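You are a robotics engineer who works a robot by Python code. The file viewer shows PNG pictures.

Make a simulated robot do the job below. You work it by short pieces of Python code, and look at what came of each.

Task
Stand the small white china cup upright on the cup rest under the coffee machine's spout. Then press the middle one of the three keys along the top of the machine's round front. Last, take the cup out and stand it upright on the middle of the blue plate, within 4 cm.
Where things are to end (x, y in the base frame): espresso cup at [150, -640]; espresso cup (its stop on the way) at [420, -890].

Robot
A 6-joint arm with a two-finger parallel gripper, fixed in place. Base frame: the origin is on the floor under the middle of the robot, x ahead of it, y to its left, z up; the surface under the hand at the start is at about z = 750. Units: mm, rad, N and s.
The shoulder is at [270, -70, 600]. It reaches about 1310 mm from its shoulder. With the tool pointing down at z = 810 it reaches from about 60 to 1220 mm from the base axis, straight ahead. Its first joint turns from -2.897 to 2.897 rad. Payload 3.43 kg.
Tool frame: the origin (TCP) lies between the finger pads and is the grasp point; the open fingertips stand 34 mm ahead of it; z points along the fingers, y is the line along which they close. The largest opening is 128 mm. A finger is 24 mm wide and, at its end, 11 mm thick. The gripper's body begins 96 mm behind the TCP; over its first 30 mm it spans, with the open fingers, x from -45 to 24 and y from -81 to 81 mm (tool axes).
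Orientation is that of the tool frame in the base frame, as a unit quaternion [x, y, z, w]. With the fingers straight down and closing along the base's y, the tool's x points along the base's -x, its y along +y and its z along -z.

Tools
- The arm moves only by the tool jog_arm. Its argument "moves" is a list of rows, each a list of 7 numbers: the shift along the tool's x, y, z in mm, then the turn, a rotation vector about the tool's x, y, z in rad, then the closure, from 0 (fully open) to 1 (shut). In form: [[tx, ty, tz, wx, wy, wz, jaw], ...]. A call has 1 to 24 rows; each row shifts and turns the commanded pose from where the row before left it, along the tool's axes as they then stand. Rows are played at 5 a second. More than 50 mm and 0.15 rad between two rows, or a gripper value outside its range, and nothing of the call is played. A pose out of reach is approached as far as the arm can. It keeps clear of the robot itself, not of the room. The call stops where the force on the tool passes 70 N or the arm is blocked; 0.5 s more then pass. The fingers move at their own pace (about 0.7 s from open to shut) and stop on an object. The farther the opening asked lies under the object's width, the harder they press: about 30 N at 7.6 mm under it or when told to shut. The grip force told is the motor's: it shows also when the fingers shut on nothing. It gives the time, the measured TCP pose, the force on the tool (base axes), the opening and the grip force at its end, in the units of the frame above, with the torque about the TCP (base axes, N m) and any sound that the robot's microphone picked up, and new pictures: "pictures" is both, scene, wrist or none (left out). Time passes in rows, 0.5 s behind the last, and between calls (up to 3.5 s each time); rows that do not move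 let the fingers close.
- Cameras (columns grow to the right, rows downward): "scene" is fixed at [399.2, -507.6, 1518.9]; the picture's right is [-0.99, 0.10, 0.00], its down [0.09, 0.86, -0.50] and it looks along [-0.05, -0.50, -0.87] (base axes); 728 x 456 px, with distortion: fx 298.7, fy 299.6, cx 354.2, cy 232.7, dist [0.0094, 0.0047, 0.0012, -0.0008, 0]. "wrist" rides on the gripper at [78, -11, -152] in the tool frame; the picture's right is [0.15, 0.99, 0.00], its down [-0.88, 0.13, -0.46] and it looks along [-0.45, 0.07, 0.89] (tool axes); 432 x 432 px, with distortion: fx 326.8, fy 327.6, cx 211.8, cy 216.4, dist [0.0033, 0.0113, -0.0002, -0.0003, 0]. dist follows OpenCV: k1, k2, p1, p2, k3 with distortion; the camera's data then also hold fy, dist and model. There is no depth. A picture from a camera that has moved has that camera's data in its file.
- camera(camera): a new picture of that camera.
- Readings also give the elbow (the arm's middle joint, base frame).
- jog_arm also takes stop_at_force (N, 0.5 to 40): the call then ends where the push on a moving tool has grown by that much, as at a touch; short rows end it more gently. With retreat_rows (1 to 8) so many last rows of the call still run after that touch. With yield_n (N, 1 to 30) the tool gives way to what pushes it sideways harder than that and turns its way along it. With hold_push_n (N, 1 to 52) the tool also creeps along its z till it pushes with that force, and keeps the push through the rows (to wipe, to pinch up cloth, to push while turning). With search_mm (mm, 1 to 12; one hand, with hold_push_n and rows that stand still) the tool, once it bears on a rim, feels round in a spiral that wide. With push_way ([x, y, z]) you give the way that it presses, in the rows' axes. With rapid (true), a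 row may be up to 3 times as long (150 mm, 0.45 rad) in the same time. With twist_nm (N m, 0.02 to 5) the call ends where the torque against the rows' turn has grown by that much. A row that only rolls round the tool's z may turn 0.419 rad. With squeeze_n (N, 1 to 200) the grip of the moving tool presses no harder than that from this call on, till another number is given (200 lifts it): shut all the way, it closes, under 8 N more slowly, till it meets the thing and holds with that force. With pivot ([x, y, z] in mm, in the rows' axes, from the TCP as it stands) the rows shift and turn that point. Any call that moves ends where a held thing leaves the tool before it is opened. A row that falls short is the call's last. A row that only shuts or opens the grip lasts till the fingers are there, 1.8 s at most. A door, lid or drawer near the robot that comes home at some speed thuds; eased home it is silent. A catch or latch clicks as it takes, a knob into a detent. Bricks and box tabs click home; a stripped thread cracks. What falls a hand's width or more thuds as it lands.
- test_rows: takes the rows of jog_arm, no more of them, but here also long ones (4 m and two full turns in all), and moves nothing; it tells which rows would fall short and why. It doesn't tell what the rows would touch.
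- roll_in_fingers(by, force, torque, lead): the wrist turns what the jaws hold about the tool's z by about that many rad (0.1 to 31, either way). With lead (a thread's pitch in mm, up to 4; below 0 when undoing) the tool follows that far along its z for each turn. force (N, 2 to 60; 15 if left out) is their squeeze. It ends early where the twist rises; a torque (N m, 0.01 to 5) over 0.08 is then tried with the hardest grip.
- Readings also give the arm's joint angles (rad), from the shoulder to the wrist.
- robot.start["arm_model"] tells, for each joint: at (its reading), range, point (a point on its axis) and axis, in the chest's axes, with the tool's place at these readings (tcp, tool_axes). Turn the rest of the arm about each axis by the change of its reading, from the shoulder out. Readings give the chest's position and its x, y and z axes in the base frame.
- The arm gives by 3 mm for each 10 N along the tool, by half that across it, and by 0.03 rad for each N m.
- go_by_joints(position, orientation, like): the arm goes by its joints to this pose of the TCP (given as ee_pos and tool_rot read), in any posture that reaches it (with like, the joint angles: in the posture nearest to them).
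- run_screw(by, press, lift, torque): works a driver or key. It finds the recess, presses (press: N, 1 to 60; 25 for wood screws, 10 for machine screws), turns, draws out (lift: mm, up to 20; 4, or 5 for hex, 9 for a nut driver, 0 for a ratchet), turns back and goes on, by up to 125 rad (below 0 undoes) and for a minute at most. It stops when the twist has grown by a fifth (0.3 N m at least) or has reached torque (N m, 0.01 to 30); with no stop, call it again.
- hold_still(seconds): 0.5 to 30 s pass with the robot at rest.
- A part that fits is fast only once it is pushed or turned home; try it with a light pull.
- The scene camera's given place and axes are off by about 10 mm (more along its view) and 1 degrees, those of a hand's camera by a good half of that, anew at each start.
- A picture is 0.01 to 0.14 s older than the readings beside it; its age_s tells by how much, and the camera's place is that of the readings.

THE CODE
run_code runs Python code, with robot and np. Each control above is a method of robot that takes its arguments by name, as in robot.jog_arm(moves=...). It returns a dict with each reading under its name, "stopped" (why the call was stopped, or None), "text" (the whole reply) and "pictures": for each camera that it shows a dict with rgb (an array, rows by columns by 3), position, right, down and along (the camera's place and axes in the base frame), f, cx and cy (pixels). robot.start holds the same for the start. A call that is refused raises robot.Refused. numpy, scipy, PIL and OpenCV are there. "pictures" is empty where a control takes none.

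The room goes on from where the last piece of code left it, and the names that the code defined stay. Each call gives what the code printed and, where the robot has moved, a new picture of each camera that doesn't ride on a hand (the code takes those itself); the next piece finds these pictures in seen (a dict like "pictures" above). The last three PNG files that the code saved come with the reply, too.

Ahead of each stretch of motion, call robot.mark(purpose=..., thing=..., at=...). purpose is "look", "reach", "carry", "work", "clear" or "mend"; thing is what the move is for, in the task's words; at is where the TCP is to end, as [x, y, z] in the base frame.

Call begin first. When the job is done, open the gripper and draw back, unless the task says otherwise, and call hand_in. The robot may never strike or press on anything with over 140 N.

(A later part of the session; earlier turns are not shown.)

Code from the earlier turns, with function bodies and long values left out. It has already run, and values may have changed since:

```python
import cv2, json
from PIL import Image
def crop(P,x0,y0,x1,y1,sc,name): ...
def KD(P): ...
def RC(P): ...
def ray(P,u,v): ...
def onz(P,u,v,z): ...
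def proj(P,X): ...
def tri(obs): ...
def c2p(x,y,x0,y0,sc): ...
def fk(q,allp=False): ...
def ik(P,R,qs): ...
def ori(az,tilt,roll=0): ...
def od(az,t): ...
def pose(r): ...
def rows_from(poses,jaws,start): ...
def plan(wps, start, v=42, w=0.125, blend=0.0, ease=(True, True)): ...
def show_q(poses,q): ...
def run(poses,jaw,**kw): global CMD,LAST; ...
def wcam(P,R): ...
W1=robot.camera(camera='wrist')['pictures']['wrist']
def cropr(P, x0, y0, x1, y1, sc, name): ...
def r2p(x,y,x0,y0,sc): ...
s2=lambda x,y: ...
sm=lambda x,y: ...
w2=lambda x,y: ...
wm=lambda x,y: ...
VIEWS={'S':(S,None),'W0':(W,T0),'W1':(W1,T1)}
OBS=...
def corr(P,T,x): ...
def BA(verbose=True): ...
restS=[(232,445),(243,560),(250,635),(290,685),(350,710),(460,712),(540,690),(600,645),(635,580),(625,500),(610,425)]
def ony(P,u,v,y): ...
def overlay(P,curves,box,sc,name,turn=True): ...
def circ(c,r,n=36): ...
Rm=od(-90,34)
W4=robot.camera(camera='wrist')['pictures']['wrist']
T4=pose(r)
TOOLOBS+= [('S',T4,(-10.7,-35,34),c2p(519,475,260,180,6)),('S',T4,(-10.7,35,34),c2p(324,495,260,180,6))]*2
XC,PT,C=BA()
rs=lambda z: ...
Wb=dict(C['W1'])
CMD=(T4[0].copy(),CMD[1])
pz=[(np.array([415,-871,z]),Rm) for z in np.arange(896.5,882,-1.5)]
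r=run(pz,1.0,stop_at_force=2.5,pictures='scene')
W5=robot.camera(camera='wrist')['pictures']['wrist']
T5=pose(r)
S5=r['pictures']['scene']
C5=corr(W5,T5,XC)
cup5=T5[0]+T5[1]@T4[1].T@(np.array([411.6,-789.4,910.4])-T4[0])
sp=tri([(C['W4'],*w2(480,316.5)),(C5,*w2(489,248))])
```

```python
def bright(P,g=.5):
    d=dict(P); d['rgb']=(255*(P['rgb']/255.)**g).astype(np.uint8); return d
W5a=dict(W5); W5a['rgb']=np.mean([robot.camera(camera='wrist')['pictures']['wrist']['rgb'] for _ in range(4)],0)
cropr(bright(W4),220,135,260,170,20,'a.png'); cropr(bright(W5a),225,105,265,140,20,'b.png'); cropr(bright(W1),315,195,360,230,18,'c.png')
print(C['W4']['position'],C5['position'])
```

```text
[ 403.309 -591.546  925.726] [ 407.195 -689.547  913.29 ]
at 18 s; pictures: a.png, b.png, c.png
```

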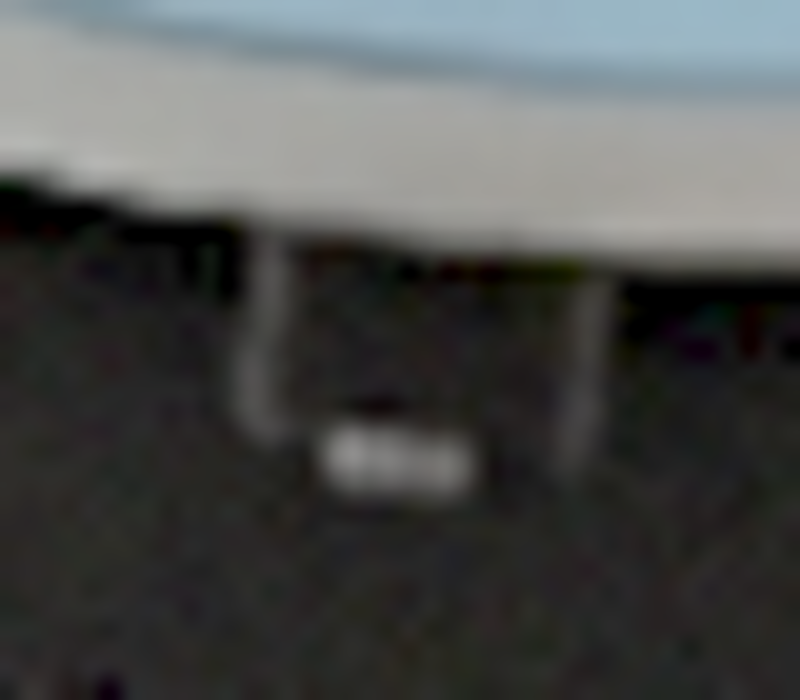

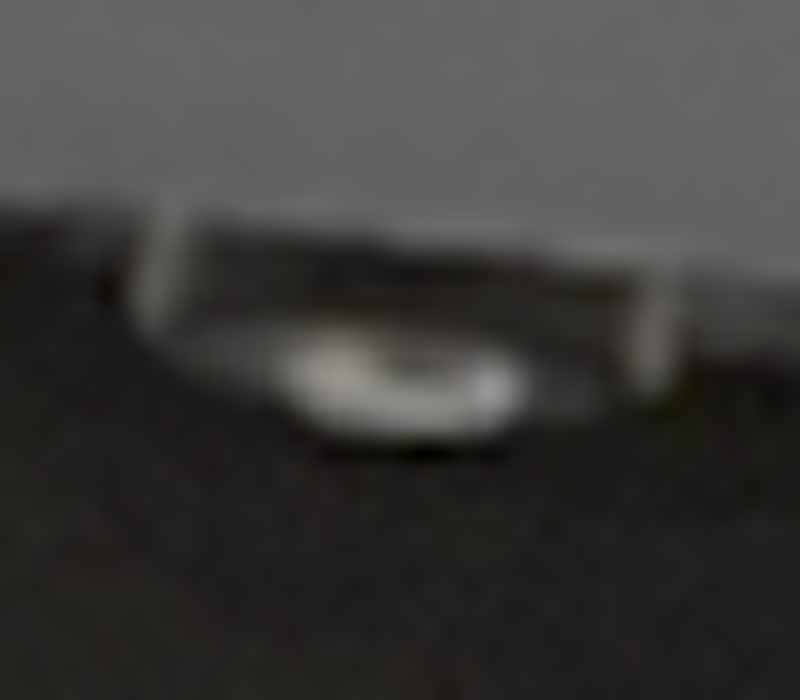

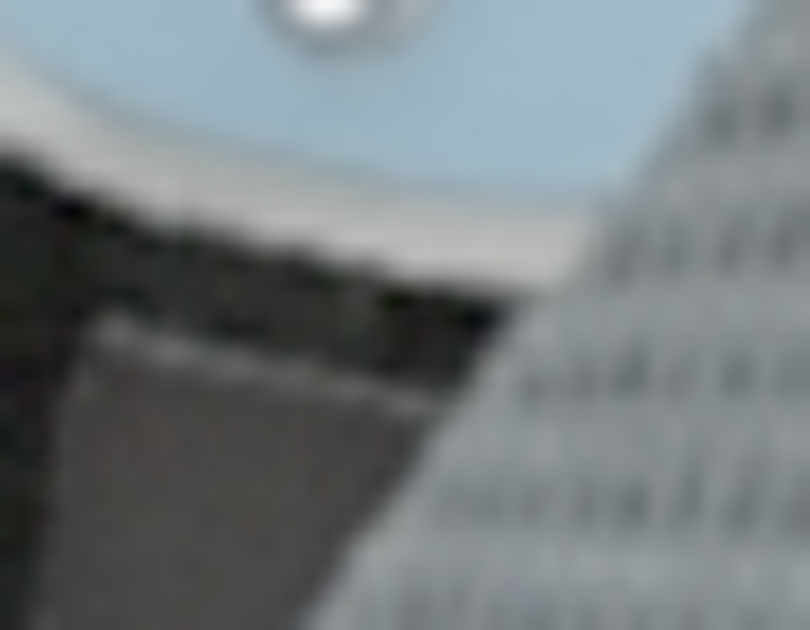

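```python
CMD=(T5[0].copy(),Rm)
J=1-84/128
robot.mark(purpose='clear',thing='small white china cup',at=[417,-800,905])
r=run([CMD],J)
robot.mark(purpose='reach',thing='middle key of the coffee machine',at=[414,-815,1047])
p6=plan([((417,-800,905),Rm),((414,-790,1047),Rm)],CMD,v=30,blend=.8)
jaws=[J if p[2]<945 else 1-60/128 for p,_ in p6]
r=run(p6,jaws,pictures='scene')
W6=robot.camera(camera='wrist')['pictures']['wrist']; T6=pose(r); S6=r['pictures']['scene']
cropr(W6,0,0,432,432,2,'w.png'); crop(S6,260,180,400,340,6,'s.png'); cropr(W6,175,190,295,310,7,'c.png')
```

```text
time_s: 18.7
ee_pos: [417.5, -870.9, 893.6]
tool_rot: [0.623, 0.625, -0.332, 0.333]
force: [0.2, -0.1, 0.6]
mean force: [-0.09, 0.07, 0.53]
moment: [-0.02, -0.01, -0.03]
width: 84.1
grip_force: 0.1
joint angles: [1.33, 0.155, 0.0, 1.761, -0.661, 0.323, 0.771]
elbow: [302.9, -197.5, 1157.8]
joints allow a turn about the tool's z of: [2.269, -3.84]
chest position: [271.1, -1.9, 598.1]
chest axes: [[1.0, 0.0, -0.0012], [0.0, 1.0, 0.0023], [0.0012, -0.0023, 1.0]]
meas-cmd [-0.1 -0.3 -0.4] [-0.002  0.     0.003]
time_s: 21.0
ee_pos: [413.4, -789.1, 1047.9]
tool_rot: [0.623, 0.626, -0.331, 0.331]
force: [0.5, 0.1, 0.2]
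moment: [-0.02, 0.03, 0.03]
width: 60.1
grip_force: 0.0
joint angles: [1.302, -0.01, 0.0, 1.637, -0.398, 0.592, 0.487]
elbow: [280.3, -107.0, 1168.8]
joints allow a turn about the tool's z of: [2.443, -3.491]
chest position: [271.1, -1.6, 598.1]
chest axes: [[1.0, 0.0, -0.0012], [0.0, 1.0, 0.0019], [0.0012, -0.0019, 1.0]]
meas-cmd [-0.6  0.9  0.9] [0.003 0.002 0.004]
at 21 s; pictures: scene, w.png, s.png, c.png
```

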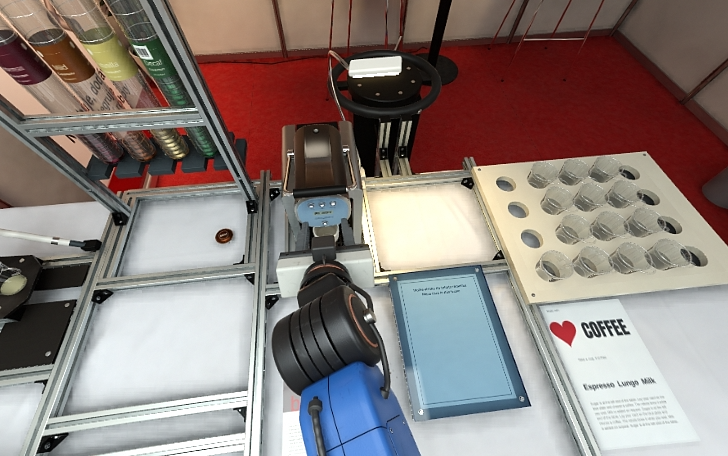

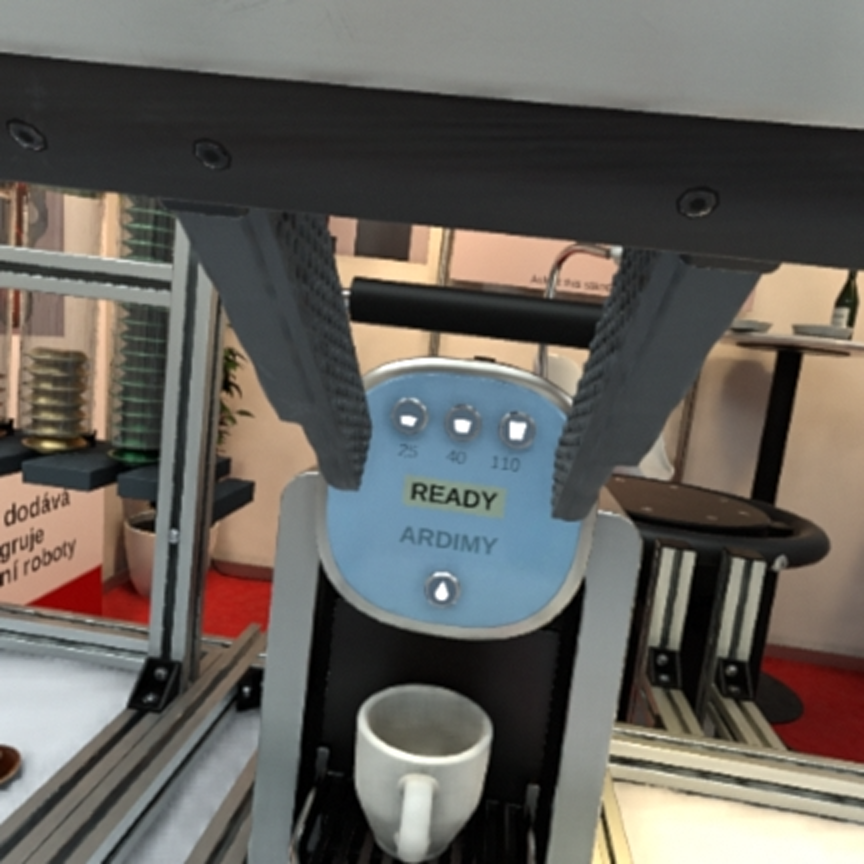

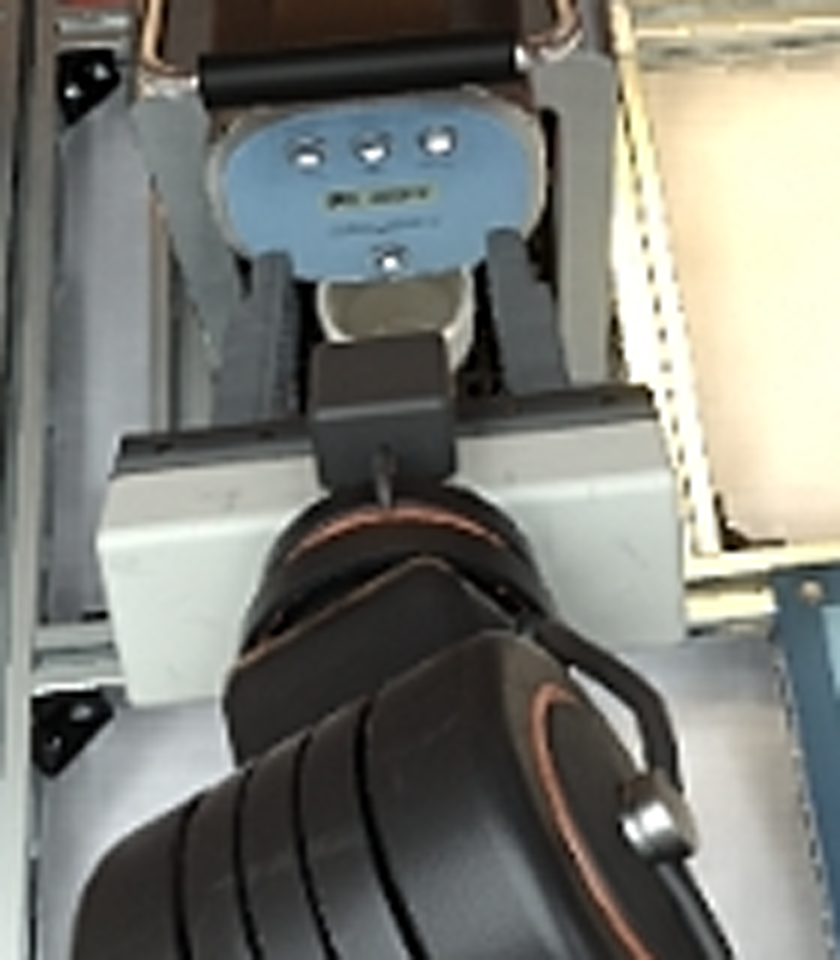

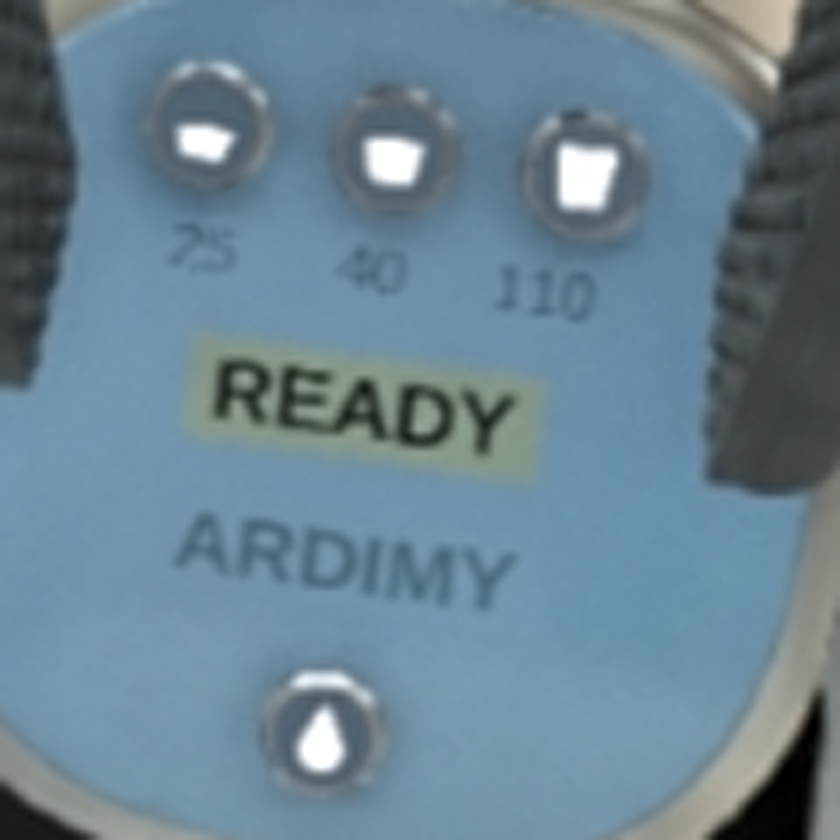

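```python
k6=lambda x,y:r2p(x,y,175,190,7)
VIEWS['W6']=(W6,T6)
for n,a in dict(kL=(209,130),kM=(396,153),kR=(586,177),kB=(323,737),disp=(366,406)).items(): OBS[n]['W6']=k6(*a)
# key faces in the side view
OBS['kL']['W1']=wm(272,98);OBS['kM']['W1']=wm(333,100);OBS['kR']['W1']=wm(397,103);OBS['kB']['W1']=wm(293,312)
OBS['cup2']={'W6':w2(424.5,723),'S':c2p(396,312,260,180,6)}
TOOLOBS+=[('S',T6,(-10.7,-35,34),c2p(503,231,260,180,6)),('S',T6,(-10.7,35,34),c2p(274,254,260,180,6))]*3
TOOLOBS+=[('W6',T6,(-10.7,30,34),k6(76,175)),('W6',T6,(10.7,30,34),k6(31,386)),('W6',T6,(-10.7,-30,34),k6(716,255)),('W6',T6,(10.7,-30,34),k6(706,480))]*4
XC,PT,C=BA()
for v,T,pt,uv in TOOLOBS[-18:-12]: print(proj(C[v],T[0]+T[1]@np.array(pt))[0]-uv)
tip=T6[0]+T6[1]@np.array([-10.7,0,34]); print('tip',tip,'key-tip',PT['kM']-tip)
```

```text
[ -3.254 -12.875 -11.242   0.002   0.011  -0.008   6.417   3.157  -8.813
  -0.01    0.003  -0.003]
kL [ 436.2 -858.8 1039.3] {'S': 0.1, 'W1': 0.1, 'W6': 0.1}
kM [ 415.3 -858.7 1039.5] {'S': 0.3, 'W1': 0.4, 'W6': 0.2}
kR [ 394.4 -858.4 1039.7] {'S': 0.1, 'W1': 0.4, 'W6': 0.3}
kB [ 415.4 -860.3  971.2] {'S': 0.5, 'W1': 1.2, 'W4': 1.3, 'W6': 0.4}
disp [ 415.1 -860.4 1010.3] {'S': 0.6, 'W1': 0.5, 'W6': 0.3}
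cup [ 857.  -727.   807.6] {'S': 0.5, 'W1': 1.4, 'W2': 0.6}
caps [ 711.5 -982.5  756.7] {'S': 0.0, 'W1': 0.0}
mon [ 421.9 -637.   752.3] {'S': 0.4, 'W0': 0.5, 'W1': 0.4}
j1 [ 492.1 -592.9  752.5] {'S': 0.1, 'W0': 0.1, 'W1': 0.1}
j2 [ 467.1 -569.3  752.6] {'S': 0.5, 'W0': 0.3, 'W1': 0.3}
j4 [ 426.2 -601.2  752.4] {'S': 0.5, 'W0': 0.5}
g1 [ 539.4 -658.5  752.5] {'S': 0.4, 'W0': 0.4, 'W1': 0.3}
g2 [ 541.4 -528.3  752.6] {'S': 0.4, 'W0': 1.0, 'W1': 0.7}
red [ 332.4 -728.7  752.5] {'S': 0.2, 'W0': 0.2}
p1 [ 253.7 -787.6  789.3] {'S': 0.8, 'W0': 0.3, 'W1': 0.1}
p2 [  38.2 -785.8  791.6] {'S': 0.8, 'W0': 0.2}
p3 [  38.9 -496.8  795. ] {'S': 0.3, 'W0': 0.2}
p4 [ 253.5 -496.6  790. ] {'S': 0.2, 'W0': 0.2}
pilR [ 345.5 -921.3  749. ] {'S': 0.4, 'W1': 0.4, 'W4': 0.3}
cup2 [ 416.6 -876.5  904.5] {'W6': 0.1, 'S': 0.2}
[-0.932  0.11 ]
[-0.402 -0.231]
[-0.477  0.217]
[-0.417  0.875]
[1.203 0.026]
[2.191 1.452]
tip [ 413.508 -823.244 1037.668] key-tip [  1.809 -35.412   1.874]
at 21 s; pictures: none, as the robot has not moved
```

```python
print('cup',onz(C['W6'],*w2(424.5,723),897.5))
CMD=(T6[0].copy(),Rm)
PK=T6[0]+PT['kM']-tip
robot.mark(purpose='reach',thing='middle key of the coffee machine',at=list(PK+[0,8,0]))
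p7=[(CMD[0]+(PK+[0,8,0]-CMD[0])*np.array([min(1,2*f),f,min(1,2*f)]),Rm) for f in (.2,.5,.8,1)]
r=run(p7,1.0,pictures='scene')
W7=robot.camera(camera='wrist')['pictures']['wrist']; T7=pose(r); S7=r['pictures']['scene']
C7=corr(W7,T7,XC)
tip7=T7[0]+T7[1]@np.array([-10.7,0,34]); print(PT['kM']-tip7)
overlay(C7,[([PT[k] for k in('kL','kM','kR','kB','disp')],(255,0,0)),([tip7],(0,255,0))],(165,190,305,330),6,'c.png'); crop(S7,290,185,355,240,14,'s.png')
```

```text
cup [ 417.232 -887.955  897.5  ]
time_s: 22.4
ee_pos: [415.4, -816.8, 1048.8]
tool_rot: [0.623, 0.627, -0.33, 0.332]
force: [-0.1, -0.6, -0.9]
moment: [-0.03, 0.01, -0.01]
width: 30.1
grip_force: 0.0
joint angles: [1.311, 0.037, 0.0, 1.58, -0.38, 0.597, 0.464]
elbow: [287.3, -133.4, 1170.5]
joints allow a turn about the tool's z of: [2.443, -3.491]
chest position: [271.1, -1.7, 598.1]
chest axes: [[1.0, 0.0, -0.0012], [0.0, 1.0, 0.002], [0.0012, -0.002, 1.0]]
meas-cmd [ 0.191 -0.288 -0.974] [0.003 0.    0.006]
[-0.297 -7.72   0.997]
at 23 s; pictures: scene, c.png, s.png
```

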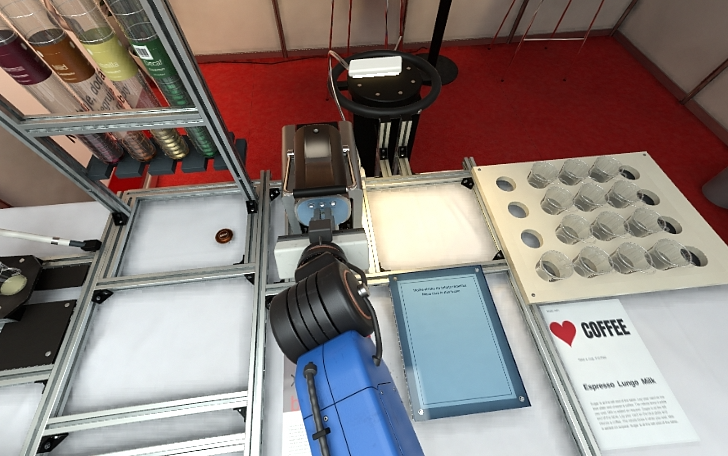

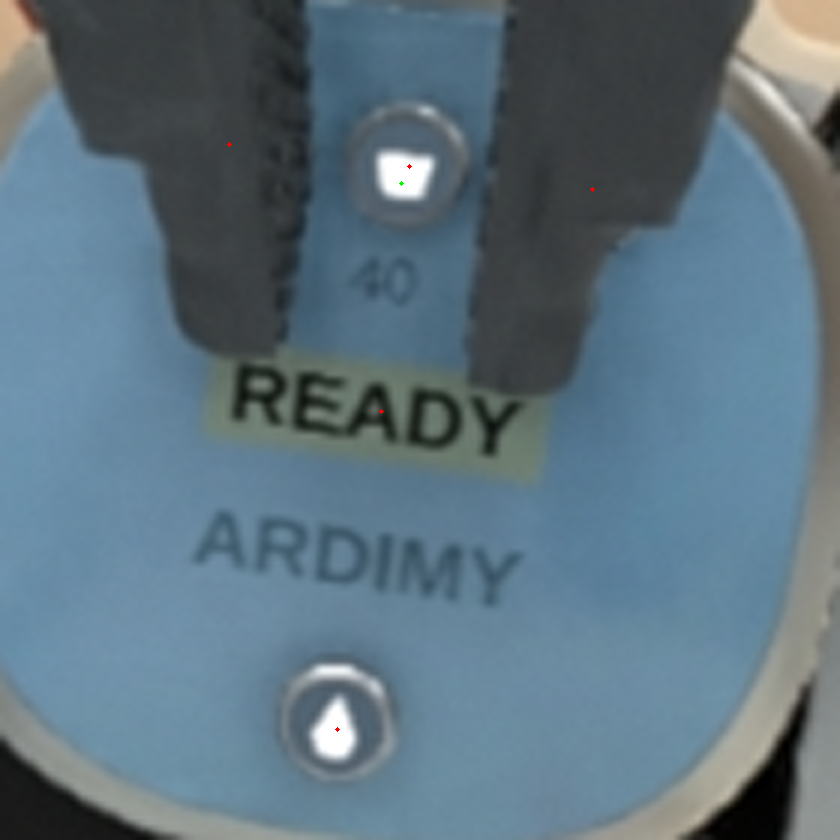

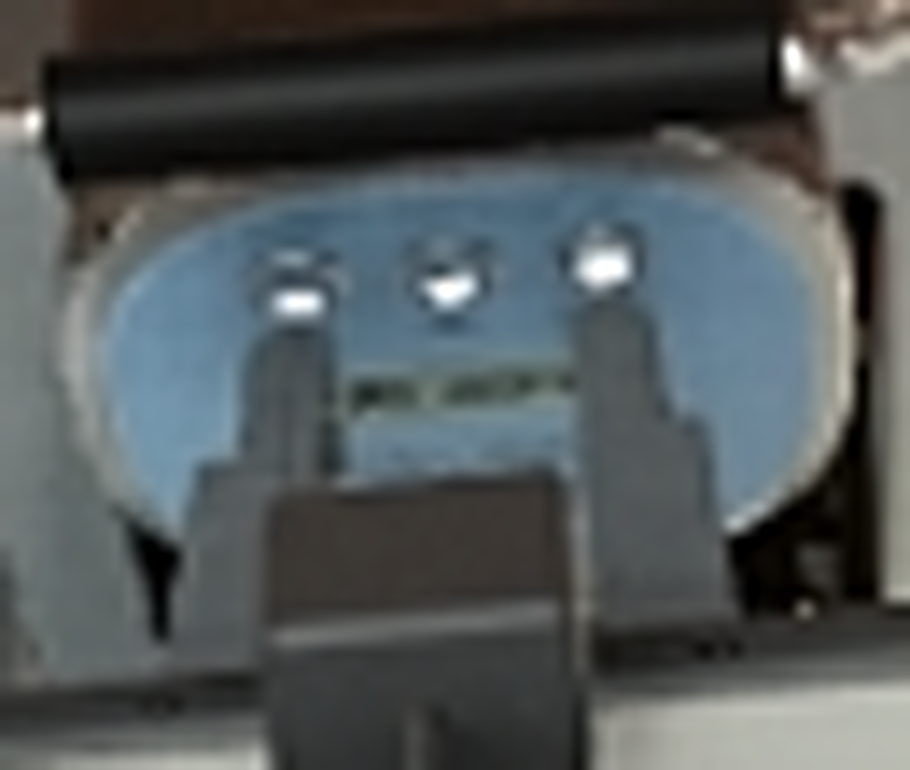

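```python
rr=robot.camera(camera='wrist'); print({k:v for k,v in rr.items() if k!='pictures'})
W8=rr['pictures']['wrist']; cropr(W8,165,190,305,330,6,'c.png')
crop(robot.camera(camera='scene')['pictures']['scene'],290,185,355,240,14,'s.png')
```

```text
{'stopped': None, 'text': 'taken', 'taken': ''}
at 23 s; pictures: c.png, s.png
```

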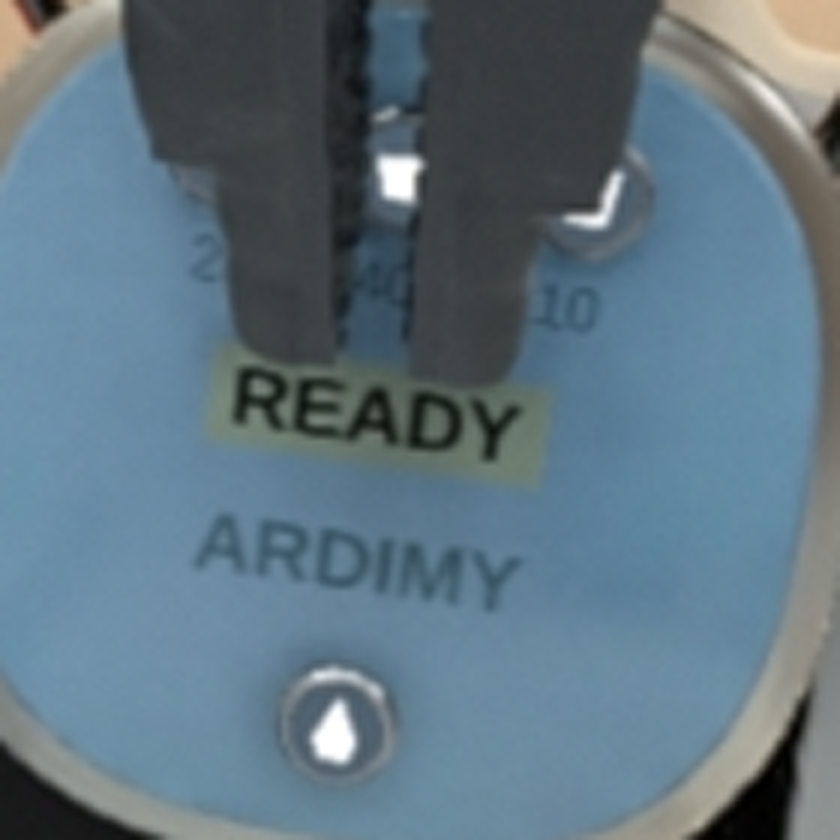

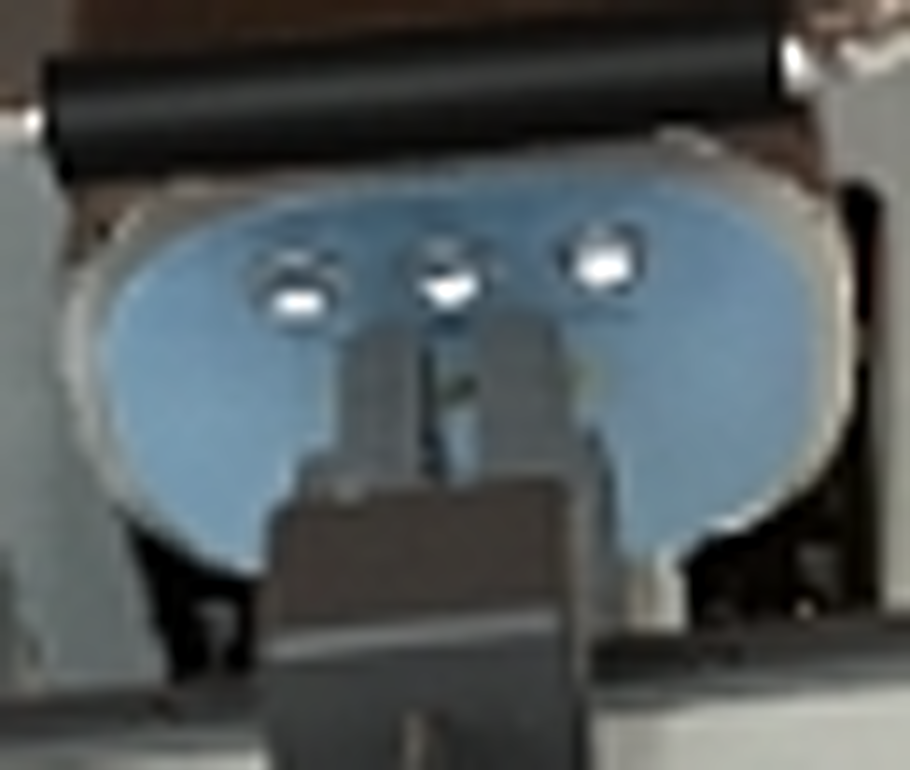

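```python
robot.mark(purpose='work',thing='middle key of the coffee machine',at=list(PK+[0,-2,0]))
r=run([CMD],1.0)
assert r['width']<2.5
p0=CMD[0].copy()
pp=[(p0+[0,-d,0],Rm) for d in (2.5,5,6.5,8,9.5,11,12.5,14,15.5)]
pp+=[(pp[-1][0]+[0,12,0],Rm),(pp[-1][0]+[0,28,0],Rm)]
r=run(pp,1.0,stop_at_force=6,retreat_rows=2,pictures='scene')
W9=robot.camera(camera='wrist')['pictures']['wrist']; T9=pose(r)
cropr(W9,0,0,432,432,2,'w.png'); crop(r['pictures']['scene'],290,185,355,250,12,'s.png')
```

```text
time_s: 23.7
ee_pos: [415.6, -816.4, 1048.5]
tool_rot: [0.622, 0.627, -0.332, 0.332]
force: [0.1, -0.1, -0.3]
mean force: [-0.04, -0.33, 0.1]
moment: [0.02, -0.02, 0.01]
width: 0.1
grip_force: 5.7
joint angles: [1.309, 0.037, 0.0, 1.581, -0.387, 0.597, 0.469]
elbow: [287.3, -133.4, 1170.5]
joints allow a turn about the tool's z of: [2.443, -3.491]
chest position: [271.1, -1.7, 598.1]
chest axes: [[1.0, 0.0, -0.0012], [0.0, 1.0, 0.002], [0.0012, -0.002, 1.0]]
meas-cmd [ 0.391  0.112 -1.274] [0.    0.003 0.006]
time_s: 26.4
ee_pos: [414.1, -796.5, 1048.8]
tool_rot: [0.622, 0.626, -0.332, 0.331]
force: [0.3, 0.1, -0.1]
moment: [-0.02, 0.0, -0.01]
width: 0.1
grip_force: 6.3
joint angles: [1.3, 0.002, 0.0, 1.621, -0.403, 0.593, 0.489]
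elbow: [282.4, -114.0, 1172.2]
joints allow a turn about the tool's z of: [2.443, -3.491]
a touch in row 7; it went on from row 10
chest position: [271.1, -1.6, 598.1]
chest axes: [[1.0, -0.0002, -0.0012], [0.0002, 1.0, 0.0017], [0.0012, -0.0017, 1.0]]
heard: click
meas-cmd [-1.109  7.512 -0.974] [0.001 0.004 0.004]
at 27 s; pictures: scene, w.png, s.png
```

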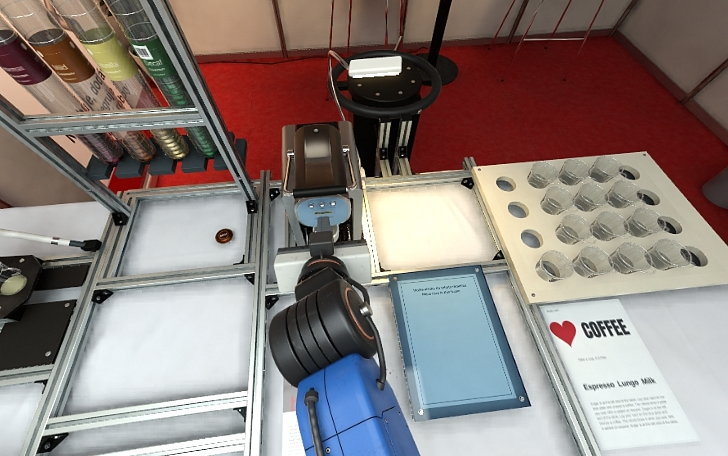

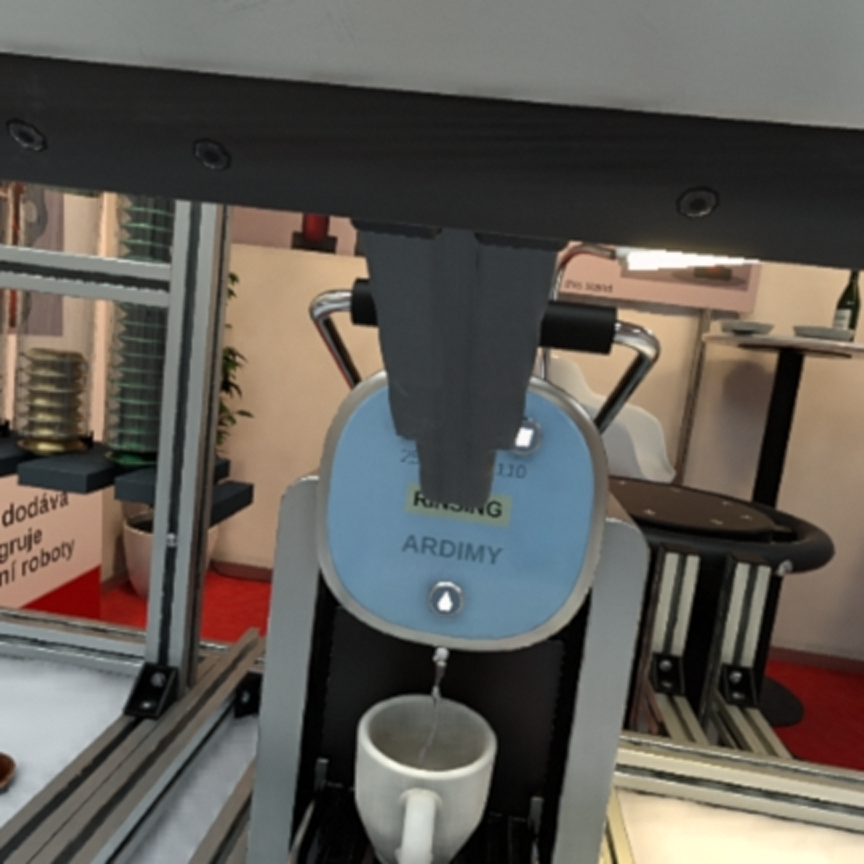

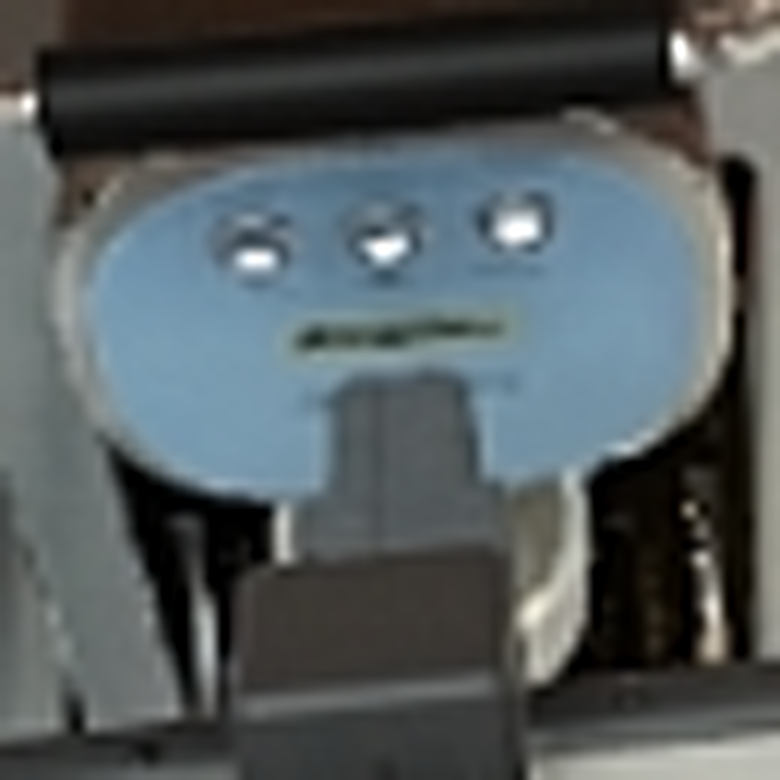

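```python
CMD=(T9[0].copy(),Rm)
ims=[]
for i in range(2):
    r=robot.hold_still(seconds=5); print(r['time_s'],r.get('heard'))
    Wx=robot.camera(camera='wrist')['pictures']['wrist']; ims.append(Wx['rgb'][::-1,::-1][220:432,150:310])
Image.fromarray(cv2.resize(np.concatenate(ims,1),None,fx=4,fy=4,interpolation=cv2.INTER_CUBIC)).save('w.png')
```

```text
36.1 None
41.1 None
at 41 s; pictures: scene, w.png
```

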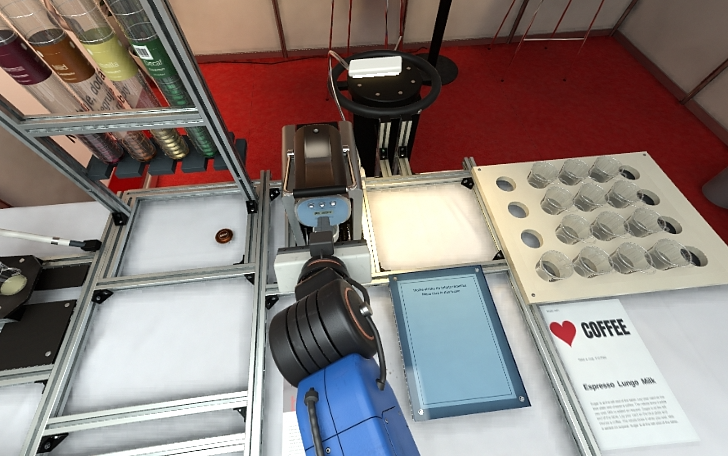

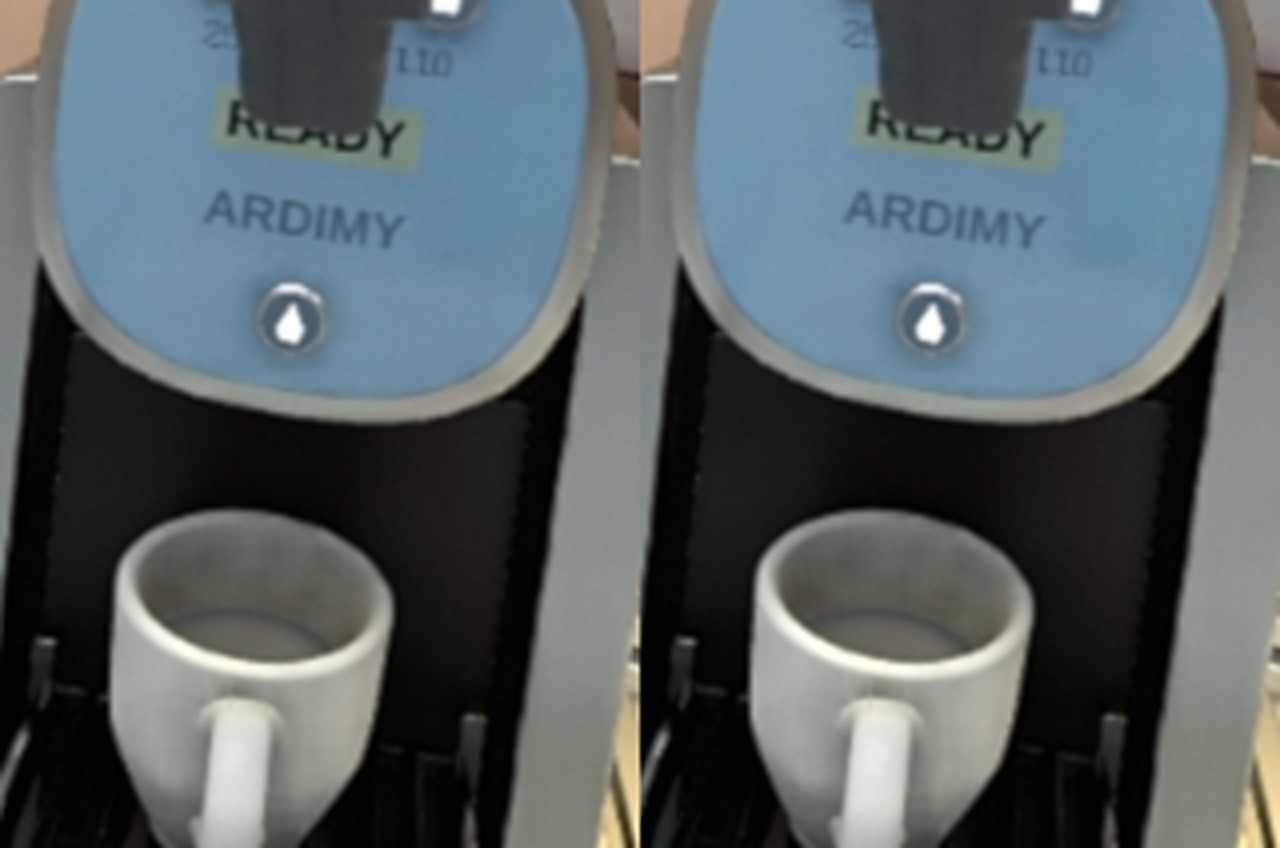

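```python
PG2=np.array([417.3,-871.5,893.7])
robot.mark(purpose='reach',thing='small white china cup',at=list(PG2))
r=run(plan([((417,-800,950),Rm),((417.3,-812,922),Rm)],CMD,v=30,blend=.6),1-86/128,squeeze_n=200)
assert r['width']>82
CMD=(pose(r)[0],Rm)
p=plan([(PG2,Rm)],CMD,v=22)
r=run(p+[p[-1]]*2,[1-86/128]*(len(p)+1)+[1.0],squeeze_n=22,pictures='scene')
W10=robot.camera(camera='wrist')['pictures']['wrist']; T10=pose(r)
cropr(W10,0,0,432,432,2,'w.png'); cropr(W10,165,180,305,310,6,'c.png')
for az in (-90,-80,-115):
    Rp=od(az,34); h=np.array([np.cos(np.radians(az)),np.sin(np.radians(az)),0])
    pc=plan([(PG2+[0,3,14],Rm),((410,-765,908),Rm),(np.array([148,-641,880])-17*h,Rp),(np.array([148,-641,845])-17*h,Rp)],CMD,v=30,blend=.7)
    print(az); show_q(pc,r['joint angles'])
```

```text
time_s: 43.0
ee_pos: [417.8, -813.0, 922.9]
tool_rot: [0.624, 0.625, -0.331, 0.332]
force: [0.4, 0.6, 0.5]
moment: [0.0, 0.0, -0.03]
width: 85.7
grip_force: 0.1
joint angles: [1.304, 0.049, 0.0, 1.826, -0.63, 0.372, 0.749]
elbow: [292.0, -139.5, 1168.3]
joints allow a turn about the tool's z of: [2.269, -3.665]
chest position: [271.1, -1.7, 598.1]
chest axes: [[1.0, 0.0001, -0.0012], [-0.0001, 1.0, 0.002], [0.0012, -0.002, 1.0]]
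meas-cmd [ 0.5 -1.   0.9] [ 0.001 -0.001  0.002]
time_s: 46.3
ee_pos: [417.1, -871.2, 892.3]
tool_rot: [0.624, 0.624, -0.331, 0.334]
force: [0.0, -0.5, 0.3]
mean force: [0.13, -0.12, -0.11]
moment: [0.02, 0.01, 0.0]
width: 60.0
grip_force: 18.2
joint angles: [1.33, 0.155, 0.0, 1.759, -0.651, 0.323, 0.764]
elbow: [300.0, -199.7, 1163.5]
joints allow a turn about the tool's z of: [2.269, -3.84]
chest position: [271.1, -1.9, 598.1]
chest axes: [[1.0, 0.0, -0.0013], [0.0, 1.0, 0.0024], [0.0013, -0.0024, 1.0]]
meas-cmd [-0.2  0.3 -1.4] [-0.002 -0.004  0.002]
-90
[ 417. -865.  902.] [ 1.325  0.151  1.753 -0.649  0.34   0.761] wrist [ 417. -657. 1042.] elb [ 301. -196. 1159.]
[ 416. -847.  908.] [ 1.319  0.117  1.782 -0.653  0.346  0.766] wrist [ 416. -639. 1048.] elb [ 297. -178. 1163.]
[ 414. -818.  908.] [ 1.31   0.069  1.84  -0.685  0.344  0.804] wrist [ 414. -610. 1048.] elb [ 291. -151. 1168.]
[ 412. -789.  908.] [ 1.3    0.021  1.895 -0.715  0.345  0.839] wrist [ 412. -581. 1048.] elb [ 285. -124. 1171.]
[ 402. -763.  907.] [ 1.305 -0.027  1.949 -0.718  0.338  0.841] wrist [ 402. -555. 1047.] elb [ 277.  -98. 1173.]
[ 378. -748.  905.] [ 1.345 -0.061  1.99  -0.658  0.308  0.763] wrist [ 378. -539. 1045.] elb [ 272.  -79. 1174.]
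[ 352. -734.  902.] [ 1.391 -0.092  2.027 -0.568  0.278  0.651] wrist [ 352. -526. 1042.] elb [ 268.  -62. 1174.]
[ 327. -720.  899.] [ 1.442 -0.121  2.061 -0.443  0.252  0.503] wrist [ 327. -512. 1039.] elb [ 267.  -45. 1174.]
[ 302. -707.  896.] [ 1.496 -0.148  2.092 -0.275  0.23   0.31 ] wrist [ 302. -499. 1037.] elb [ 267.  -30. 1173.]
[ 276. -693.  894.] [ 1.554 -0.173  2.12  -0.063  0.218  0.071] wrist [ 276. -485. 1034.] elb [ 269.  -15. 1171.]
[ 251. -680.  891.] [ 1.617 -0.196  2.145  0.177  0.218 -0.198] wrist [ 251. -471. 1031.] elb [ 273.   -2. 1170.]
[ 226. -666.  888.] [ 1.683 -0.215  2.168  0.413  0.234 -0.466] wrist [ 226. -458. 1029.] elb [ 278.    8. 1169.]
[ 201. -652.  886.] [ 1.753 -0.232  2.187  0.616  0.263 -0.702] wrist [ 201. -444. 1026.] elb [ 286.   17. 1167.]
[ 175. -639.  883.] [ 1.826 -0.245  2.203  0.774  0.304 -0.896] wrist [ 175. -431. 1023.] elb [ 294.   22. 1166.]
[ 152. -626.  874.] [ 1.897 -0.25   2.226  0.915  0.342 -1.073] wrist [ 152. -418. 1015.] elb [ 301.   23. 1166.]
[ 148. -624.  855.] [ 1.909 -0.238  2.258  1.033  0.326 -1.202] wrist [ 148. -416.  995.] elb [ 300.   17. 1167.]
[ 148. -624.  845.] [ 1.909 -0.231  2.275  1.095  0.314 -1.268] wrist [ 148. -416.  985.] elb [ 299.   13. 1167.]
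-80
[ 417. -865.  902.] [ 1.325  0.151  1.753 -0.65   0.34   0.761] wrist [ 417. -657. 1042.] elb [ 301. -196. 1159.]
[ 416. -847.  908.] [ 1.319  0.117  1.783 -0.653  0.346  0.766] wrist [ 416. -638. 1048.] elb [ 297. -177. 1163.]
[ 414. -818.  908.] [ 1.31   0.069  1.841 -0.686  0.344  0.805] wrist [ 414. -609. 1048.] elb [ 291. -151. 1168.]
[ 412. -789.  908.] [ 1.3    0.02   1.896 -0.716  0.345  0.84 ] wrist [ 412. -581. 1048.] elb [ 285. -124. 1171.]
[ 401. -762.  907.] [ 1.308 -0.028  1.951 -0.704  0.332  0.822] wrist [ 400. -554. 1047.] elb [ 277.  -97. 1173.]
[ 377. -747.  904.] [ 1.356 -0.063  1.993 -0.589  0.29   0.679] wrist [ 372. -539. 1045.] elb [ 272.  -78. 1174.]
[ 351. -734.  902.] [ 1.411 -0.094  2.03  -0.412  0.253  0.469] wrist [ 343. -526. 1042.] elb [ 268.  -60. 1174.]
[ 326. -720.  899.] [ 1.47  -0.123  2.063 -0.165  0.228  0.186] wrist [ 314. -512. 1039.] elb [ 267.  -44. 1173.]
[ 300. -707.  896.] [ 1.534 -0.149  2.093  0.136  0.223 -0.152] wrist [ 285. -499. 1037.] elb [ 268.  -29. 1173.]
[ 275. -693.  894.] [ 1.603 -0.171  2.118  0.432  0.242 -0.489] wrist [ 256. -486. 1034.] elb [ 271.  -16. 1172.]
[ 249. -680.  891.] [ 1.676 -0.19   2.141  0.67   0.283 -0.769] wrist [ 227. -473. 1031.] elb [ 276.   -6. 1170.]
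[ 224. -666.  888.] [ 1.752 -0.205  2.159  0.839  0.34  -0.983] wrist [ 198. -460. 1029.] elb [ 283.    2. 1169.]
[ 198. -653.  886.] [ 1.831 -0.215  2.173  0.953  0.407 -1.144] wrist [ 169. -446. 1026.] elb [ 290.    6. 1169.]
[ 173. -639.  883.] [ 1.912 -0.221  2.184  1.029  0.48  -1.27 ] wrist [ 140. -433. 1023.] elb [ 297.    7. 1168.]
[ 149. -626.  874.] [ 1.988 -0.218  2.2    1.095  0.545 -1.387] wrist [ 114. -421. 1015.] elb [ 302.    4. 1168.]
[ 145. -624.  855.] [ 2.002 -0.205  2.231  1.165  0.539 -1.476] wrist [ 109. -419.  995.] elb [ 300.   -3. 1169.]
[ 145. -624.  845.] [ 2.002 -0.198  2.247  1.202  0.53  -1.518] wrist [ 109. -419.  985.] elb [ 298.   -7. 1170.]
-115
[ 417. -865.  902.] [ 1.325  0.151  1.753 -0.65   0.34   0.761] wrist [ 417. -657. 1042.] elb [ 301. -196. 1159.]
[ 416. -847.  908.] [ 1.32   0.118  1.781 -0.652  0.347  0.765] wrist [ 416. -639. 1048.] elb [ 298. -178. 1163.]
[ 414. -819.  908.] [ 1.31   0.071  1.838 -0.684  0.344  0.803] wrist [ 414. -611. 1048.] elb [ 292. -152. 1168.]
[ 412. -791.  908.] [ 1.3    0.023  1.893 -0.714  0.345  0.838] wrist [ 412. -582. 1048.] elb [ 285. -126. 1171.]
[ 403. -764.  907.] [ 1.298 -0.023  1.945 -0.748  0.35   0.879] wrist [ 406. -556. 1048.] elb [ 278. -100. 1173.]
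[ 380. -748.  905.] [ 1.32  -0.054  1.983 -0.787  0.357  0.928] wrist [ 391. -541. 1045.] elb [ 273.  -83. 1174.]
[ 355. -735.  902.] [ 1.346 -0.081  2.016 -0.822  0.363  0.971] wrist [ 375. -528. 1042.] elb [ 269.  -68. 1174.]
[ 330. -721.  899.] [ 1.374 -0.107  2.047 -0.85   0.37   1.007] wrist [ 359. -515. 1040.] elb [ 266.  -53. 1174.]
[ 305. -708.  897.] [ 1.404 -0.132  2.077 -0.873  0.375  1.036] wrist [ 343. -503. 1037.] elb [ 265.  -39. 1173.]
[ 281. -694.  894.] [ 1.437 -0.155  2.104 -0.892  0.38   1.06 ] wrist [ 326. -491. 1034.] elb [ 264.  -26. 1172.]
[ 256. -681.  891.] [ 1.472 -0.178  2.13  -0.906  0.383  1.078] wrist [ 310. -480. 1031.] elb [ 264.  -13. 1171.]
[ 231. -667.  888.] [ 1.51  -0.198  2.154 -0.917  0.384  1.091] wrist [ 294. -469. 1029.] elb [ 266.   -1. 1170.]
[ 206. -654.  886.] [ 1.551 -0.218  2.176 -0.924  0.384  1.1  ] wrist [ 277. -458. 1026.] elb [ 268.   10. 1168.]
[ 182. -640.  883.] [ 1.594 -0.235  2.196 -0.928  0.382  1.105] wrist [ 261. -448. 1023.] elb [ 272.   20. 1167.]
[ 159. -628.  874.] [ 1.636 -0.246  2.224 -0.96   0.37   1.138] wrist [ 246. -438. 1014.] elb [ 276.   26. 1166.]
[ 155. -626.  855.] [ 1.643 -0.236  2.257 -1.058  0.346  1.241] wrist [ 243. -437.  995.] elb [ 276.   20. 1167.]
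[ 155. -626.  845.] [ 1.643 -0.229  2.273 -1.115  0.335  1.303] wrist [ 243. -437.  985.] elb [ 276.   16. 1168.]
at 46 s; pictures: scene, w.png, c.png
```

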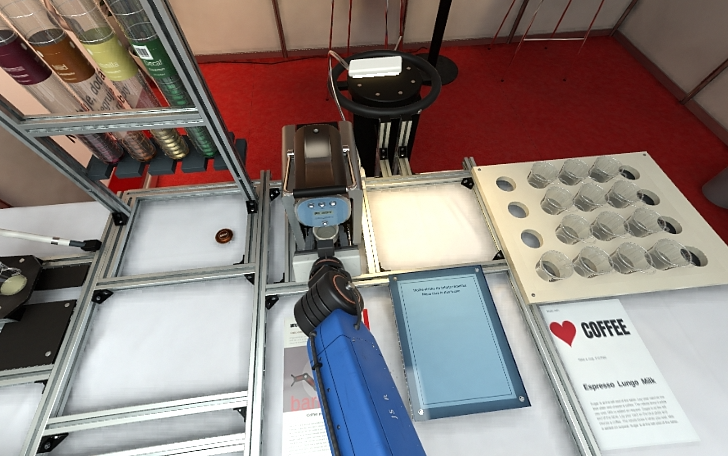

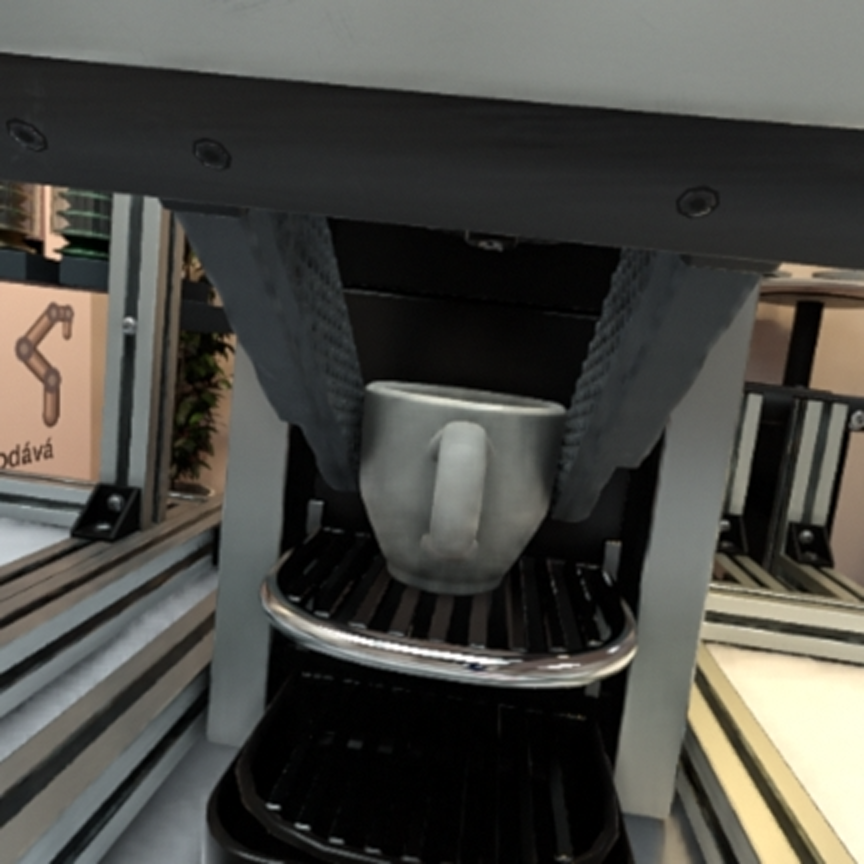

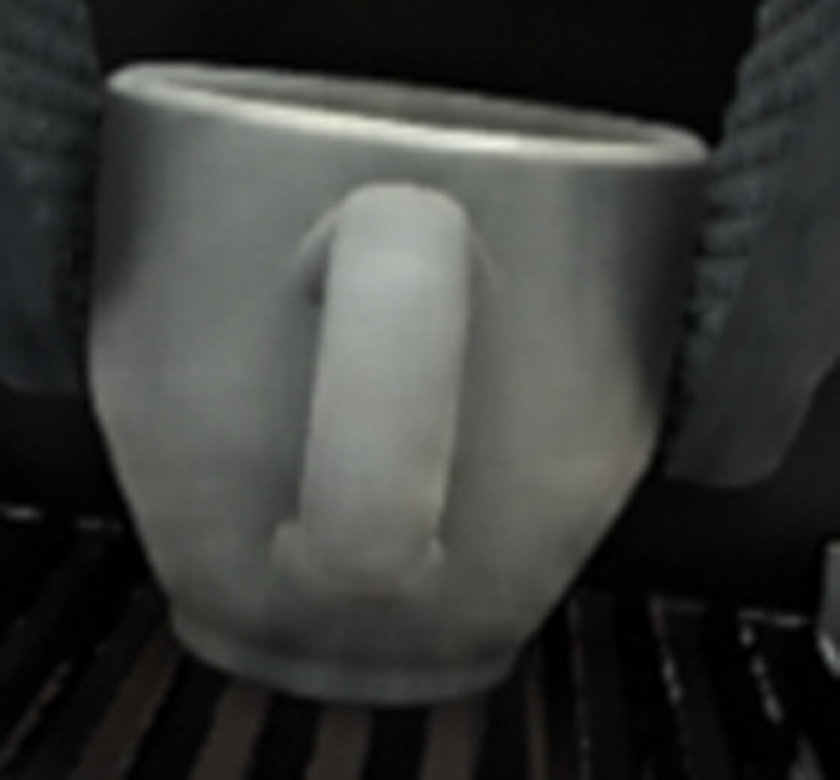

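```python
az=-115; Rp=od(az,34); h=np.array([np.cos(np.radians(az)),np.sin(np.radians(az)),0])
PP=np.array([148,-641,851.])-17*h
robot.mark(purpose='carry',thing='small white china cup',at=list(PP-[0,0,12]))
pc=plan([(PG2+[0,1,15],Rm),((412,-770,909),Rm),(PP+[0,0,30],Rp),(PP,Rp)],CMD,v=24,blend=.6)
print(len(pc),[p.round() for p,_ in pc[:4]])
t=robot.test_rows(moves=rows_from(pc,[1]*len(pc),CMD))['text']; print(t); assert 'every row is in reach' in t
r=run(pc,1.0,pictures='wrist'); W11=r['pictures']['wrist']
assert not r['stopped'] and r['width']>57
pz=[(PP-[0,0,d],Rp) for d in np.arange(1.5,25,1.5)]
r=run(pz,1.0,stop_at_force=2.8,pictures='scene')
W12=robot.camera(camera='wrist')['pictures']['wrist']; T12=pose(r)
cropr(W12,0,0,432,432,2,'w.png'); cropr(W12,165,180,305,310,6,'c.png')
```

```text
20 [array([ 417., -870.,  902.]), array([ 417., -856.,  909.]), array([ 415., -832.,  909.]), array([ 414., -808.,  909.])]
every row is in reach
time_s: 50.6
ee_pos: [154.5, -623.5, 849.8]
tool_rot: [0.744, 0.475, -0.396, 0.253]
force: [0.6, 0.5, 0.1]
moment: [0.0, -0.02, -0.02]
width: 60.1
grip_force: 18.0
joint angles: [1.649, -0.239, 0.0, 2.265, -1.066, 0.333, 1.248]
elbow: [275.3, 22.9, 1164.2]
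joints allow a turn about the tool's z of: [1.745, -4.189]
chest position: [271.1, -1.3, 598.1]
chest axes: [[1.0, 0.0, -0.0011], [0.0, 1.0, 0.0013], [0.0011, -0.0013, 1.0]]
meas-cmd [-0.685  2.093 -1.2  ] [-0.001  0.     0.002]
time_s: 53.3
ee_pos: [154.8, -623.8, 838.4]
tool_rot: [0.744, 0.475, -0.395, 0.253]
force: [-0.4, -0.6, 0.3]
moment: [0.0, 0.01, 0.0]
width: 60.0
grip_force: 18.0
joint angles: [1.649, -0.23, 0.0, 2.286, -1.14, 0.321, 1.326]
elbow: [273.1, 14.5, 1166.5]
joints allow a turn about the tool's z of: [1.571, -4.363]
chest position: [271.0, -1.2, 598.1]
chest axes: [[1.0, 0.0, -0.0011], [0.0, 1.0, 0.0012], [0.0011, -0.0012, 1.0]]
stopped in row 11: the force on the tool changed by as much as was asked; the commanded pose now lies on the row's line, as far along as the tool got
at 53 s; pictures: scene, w.png, c.png
```

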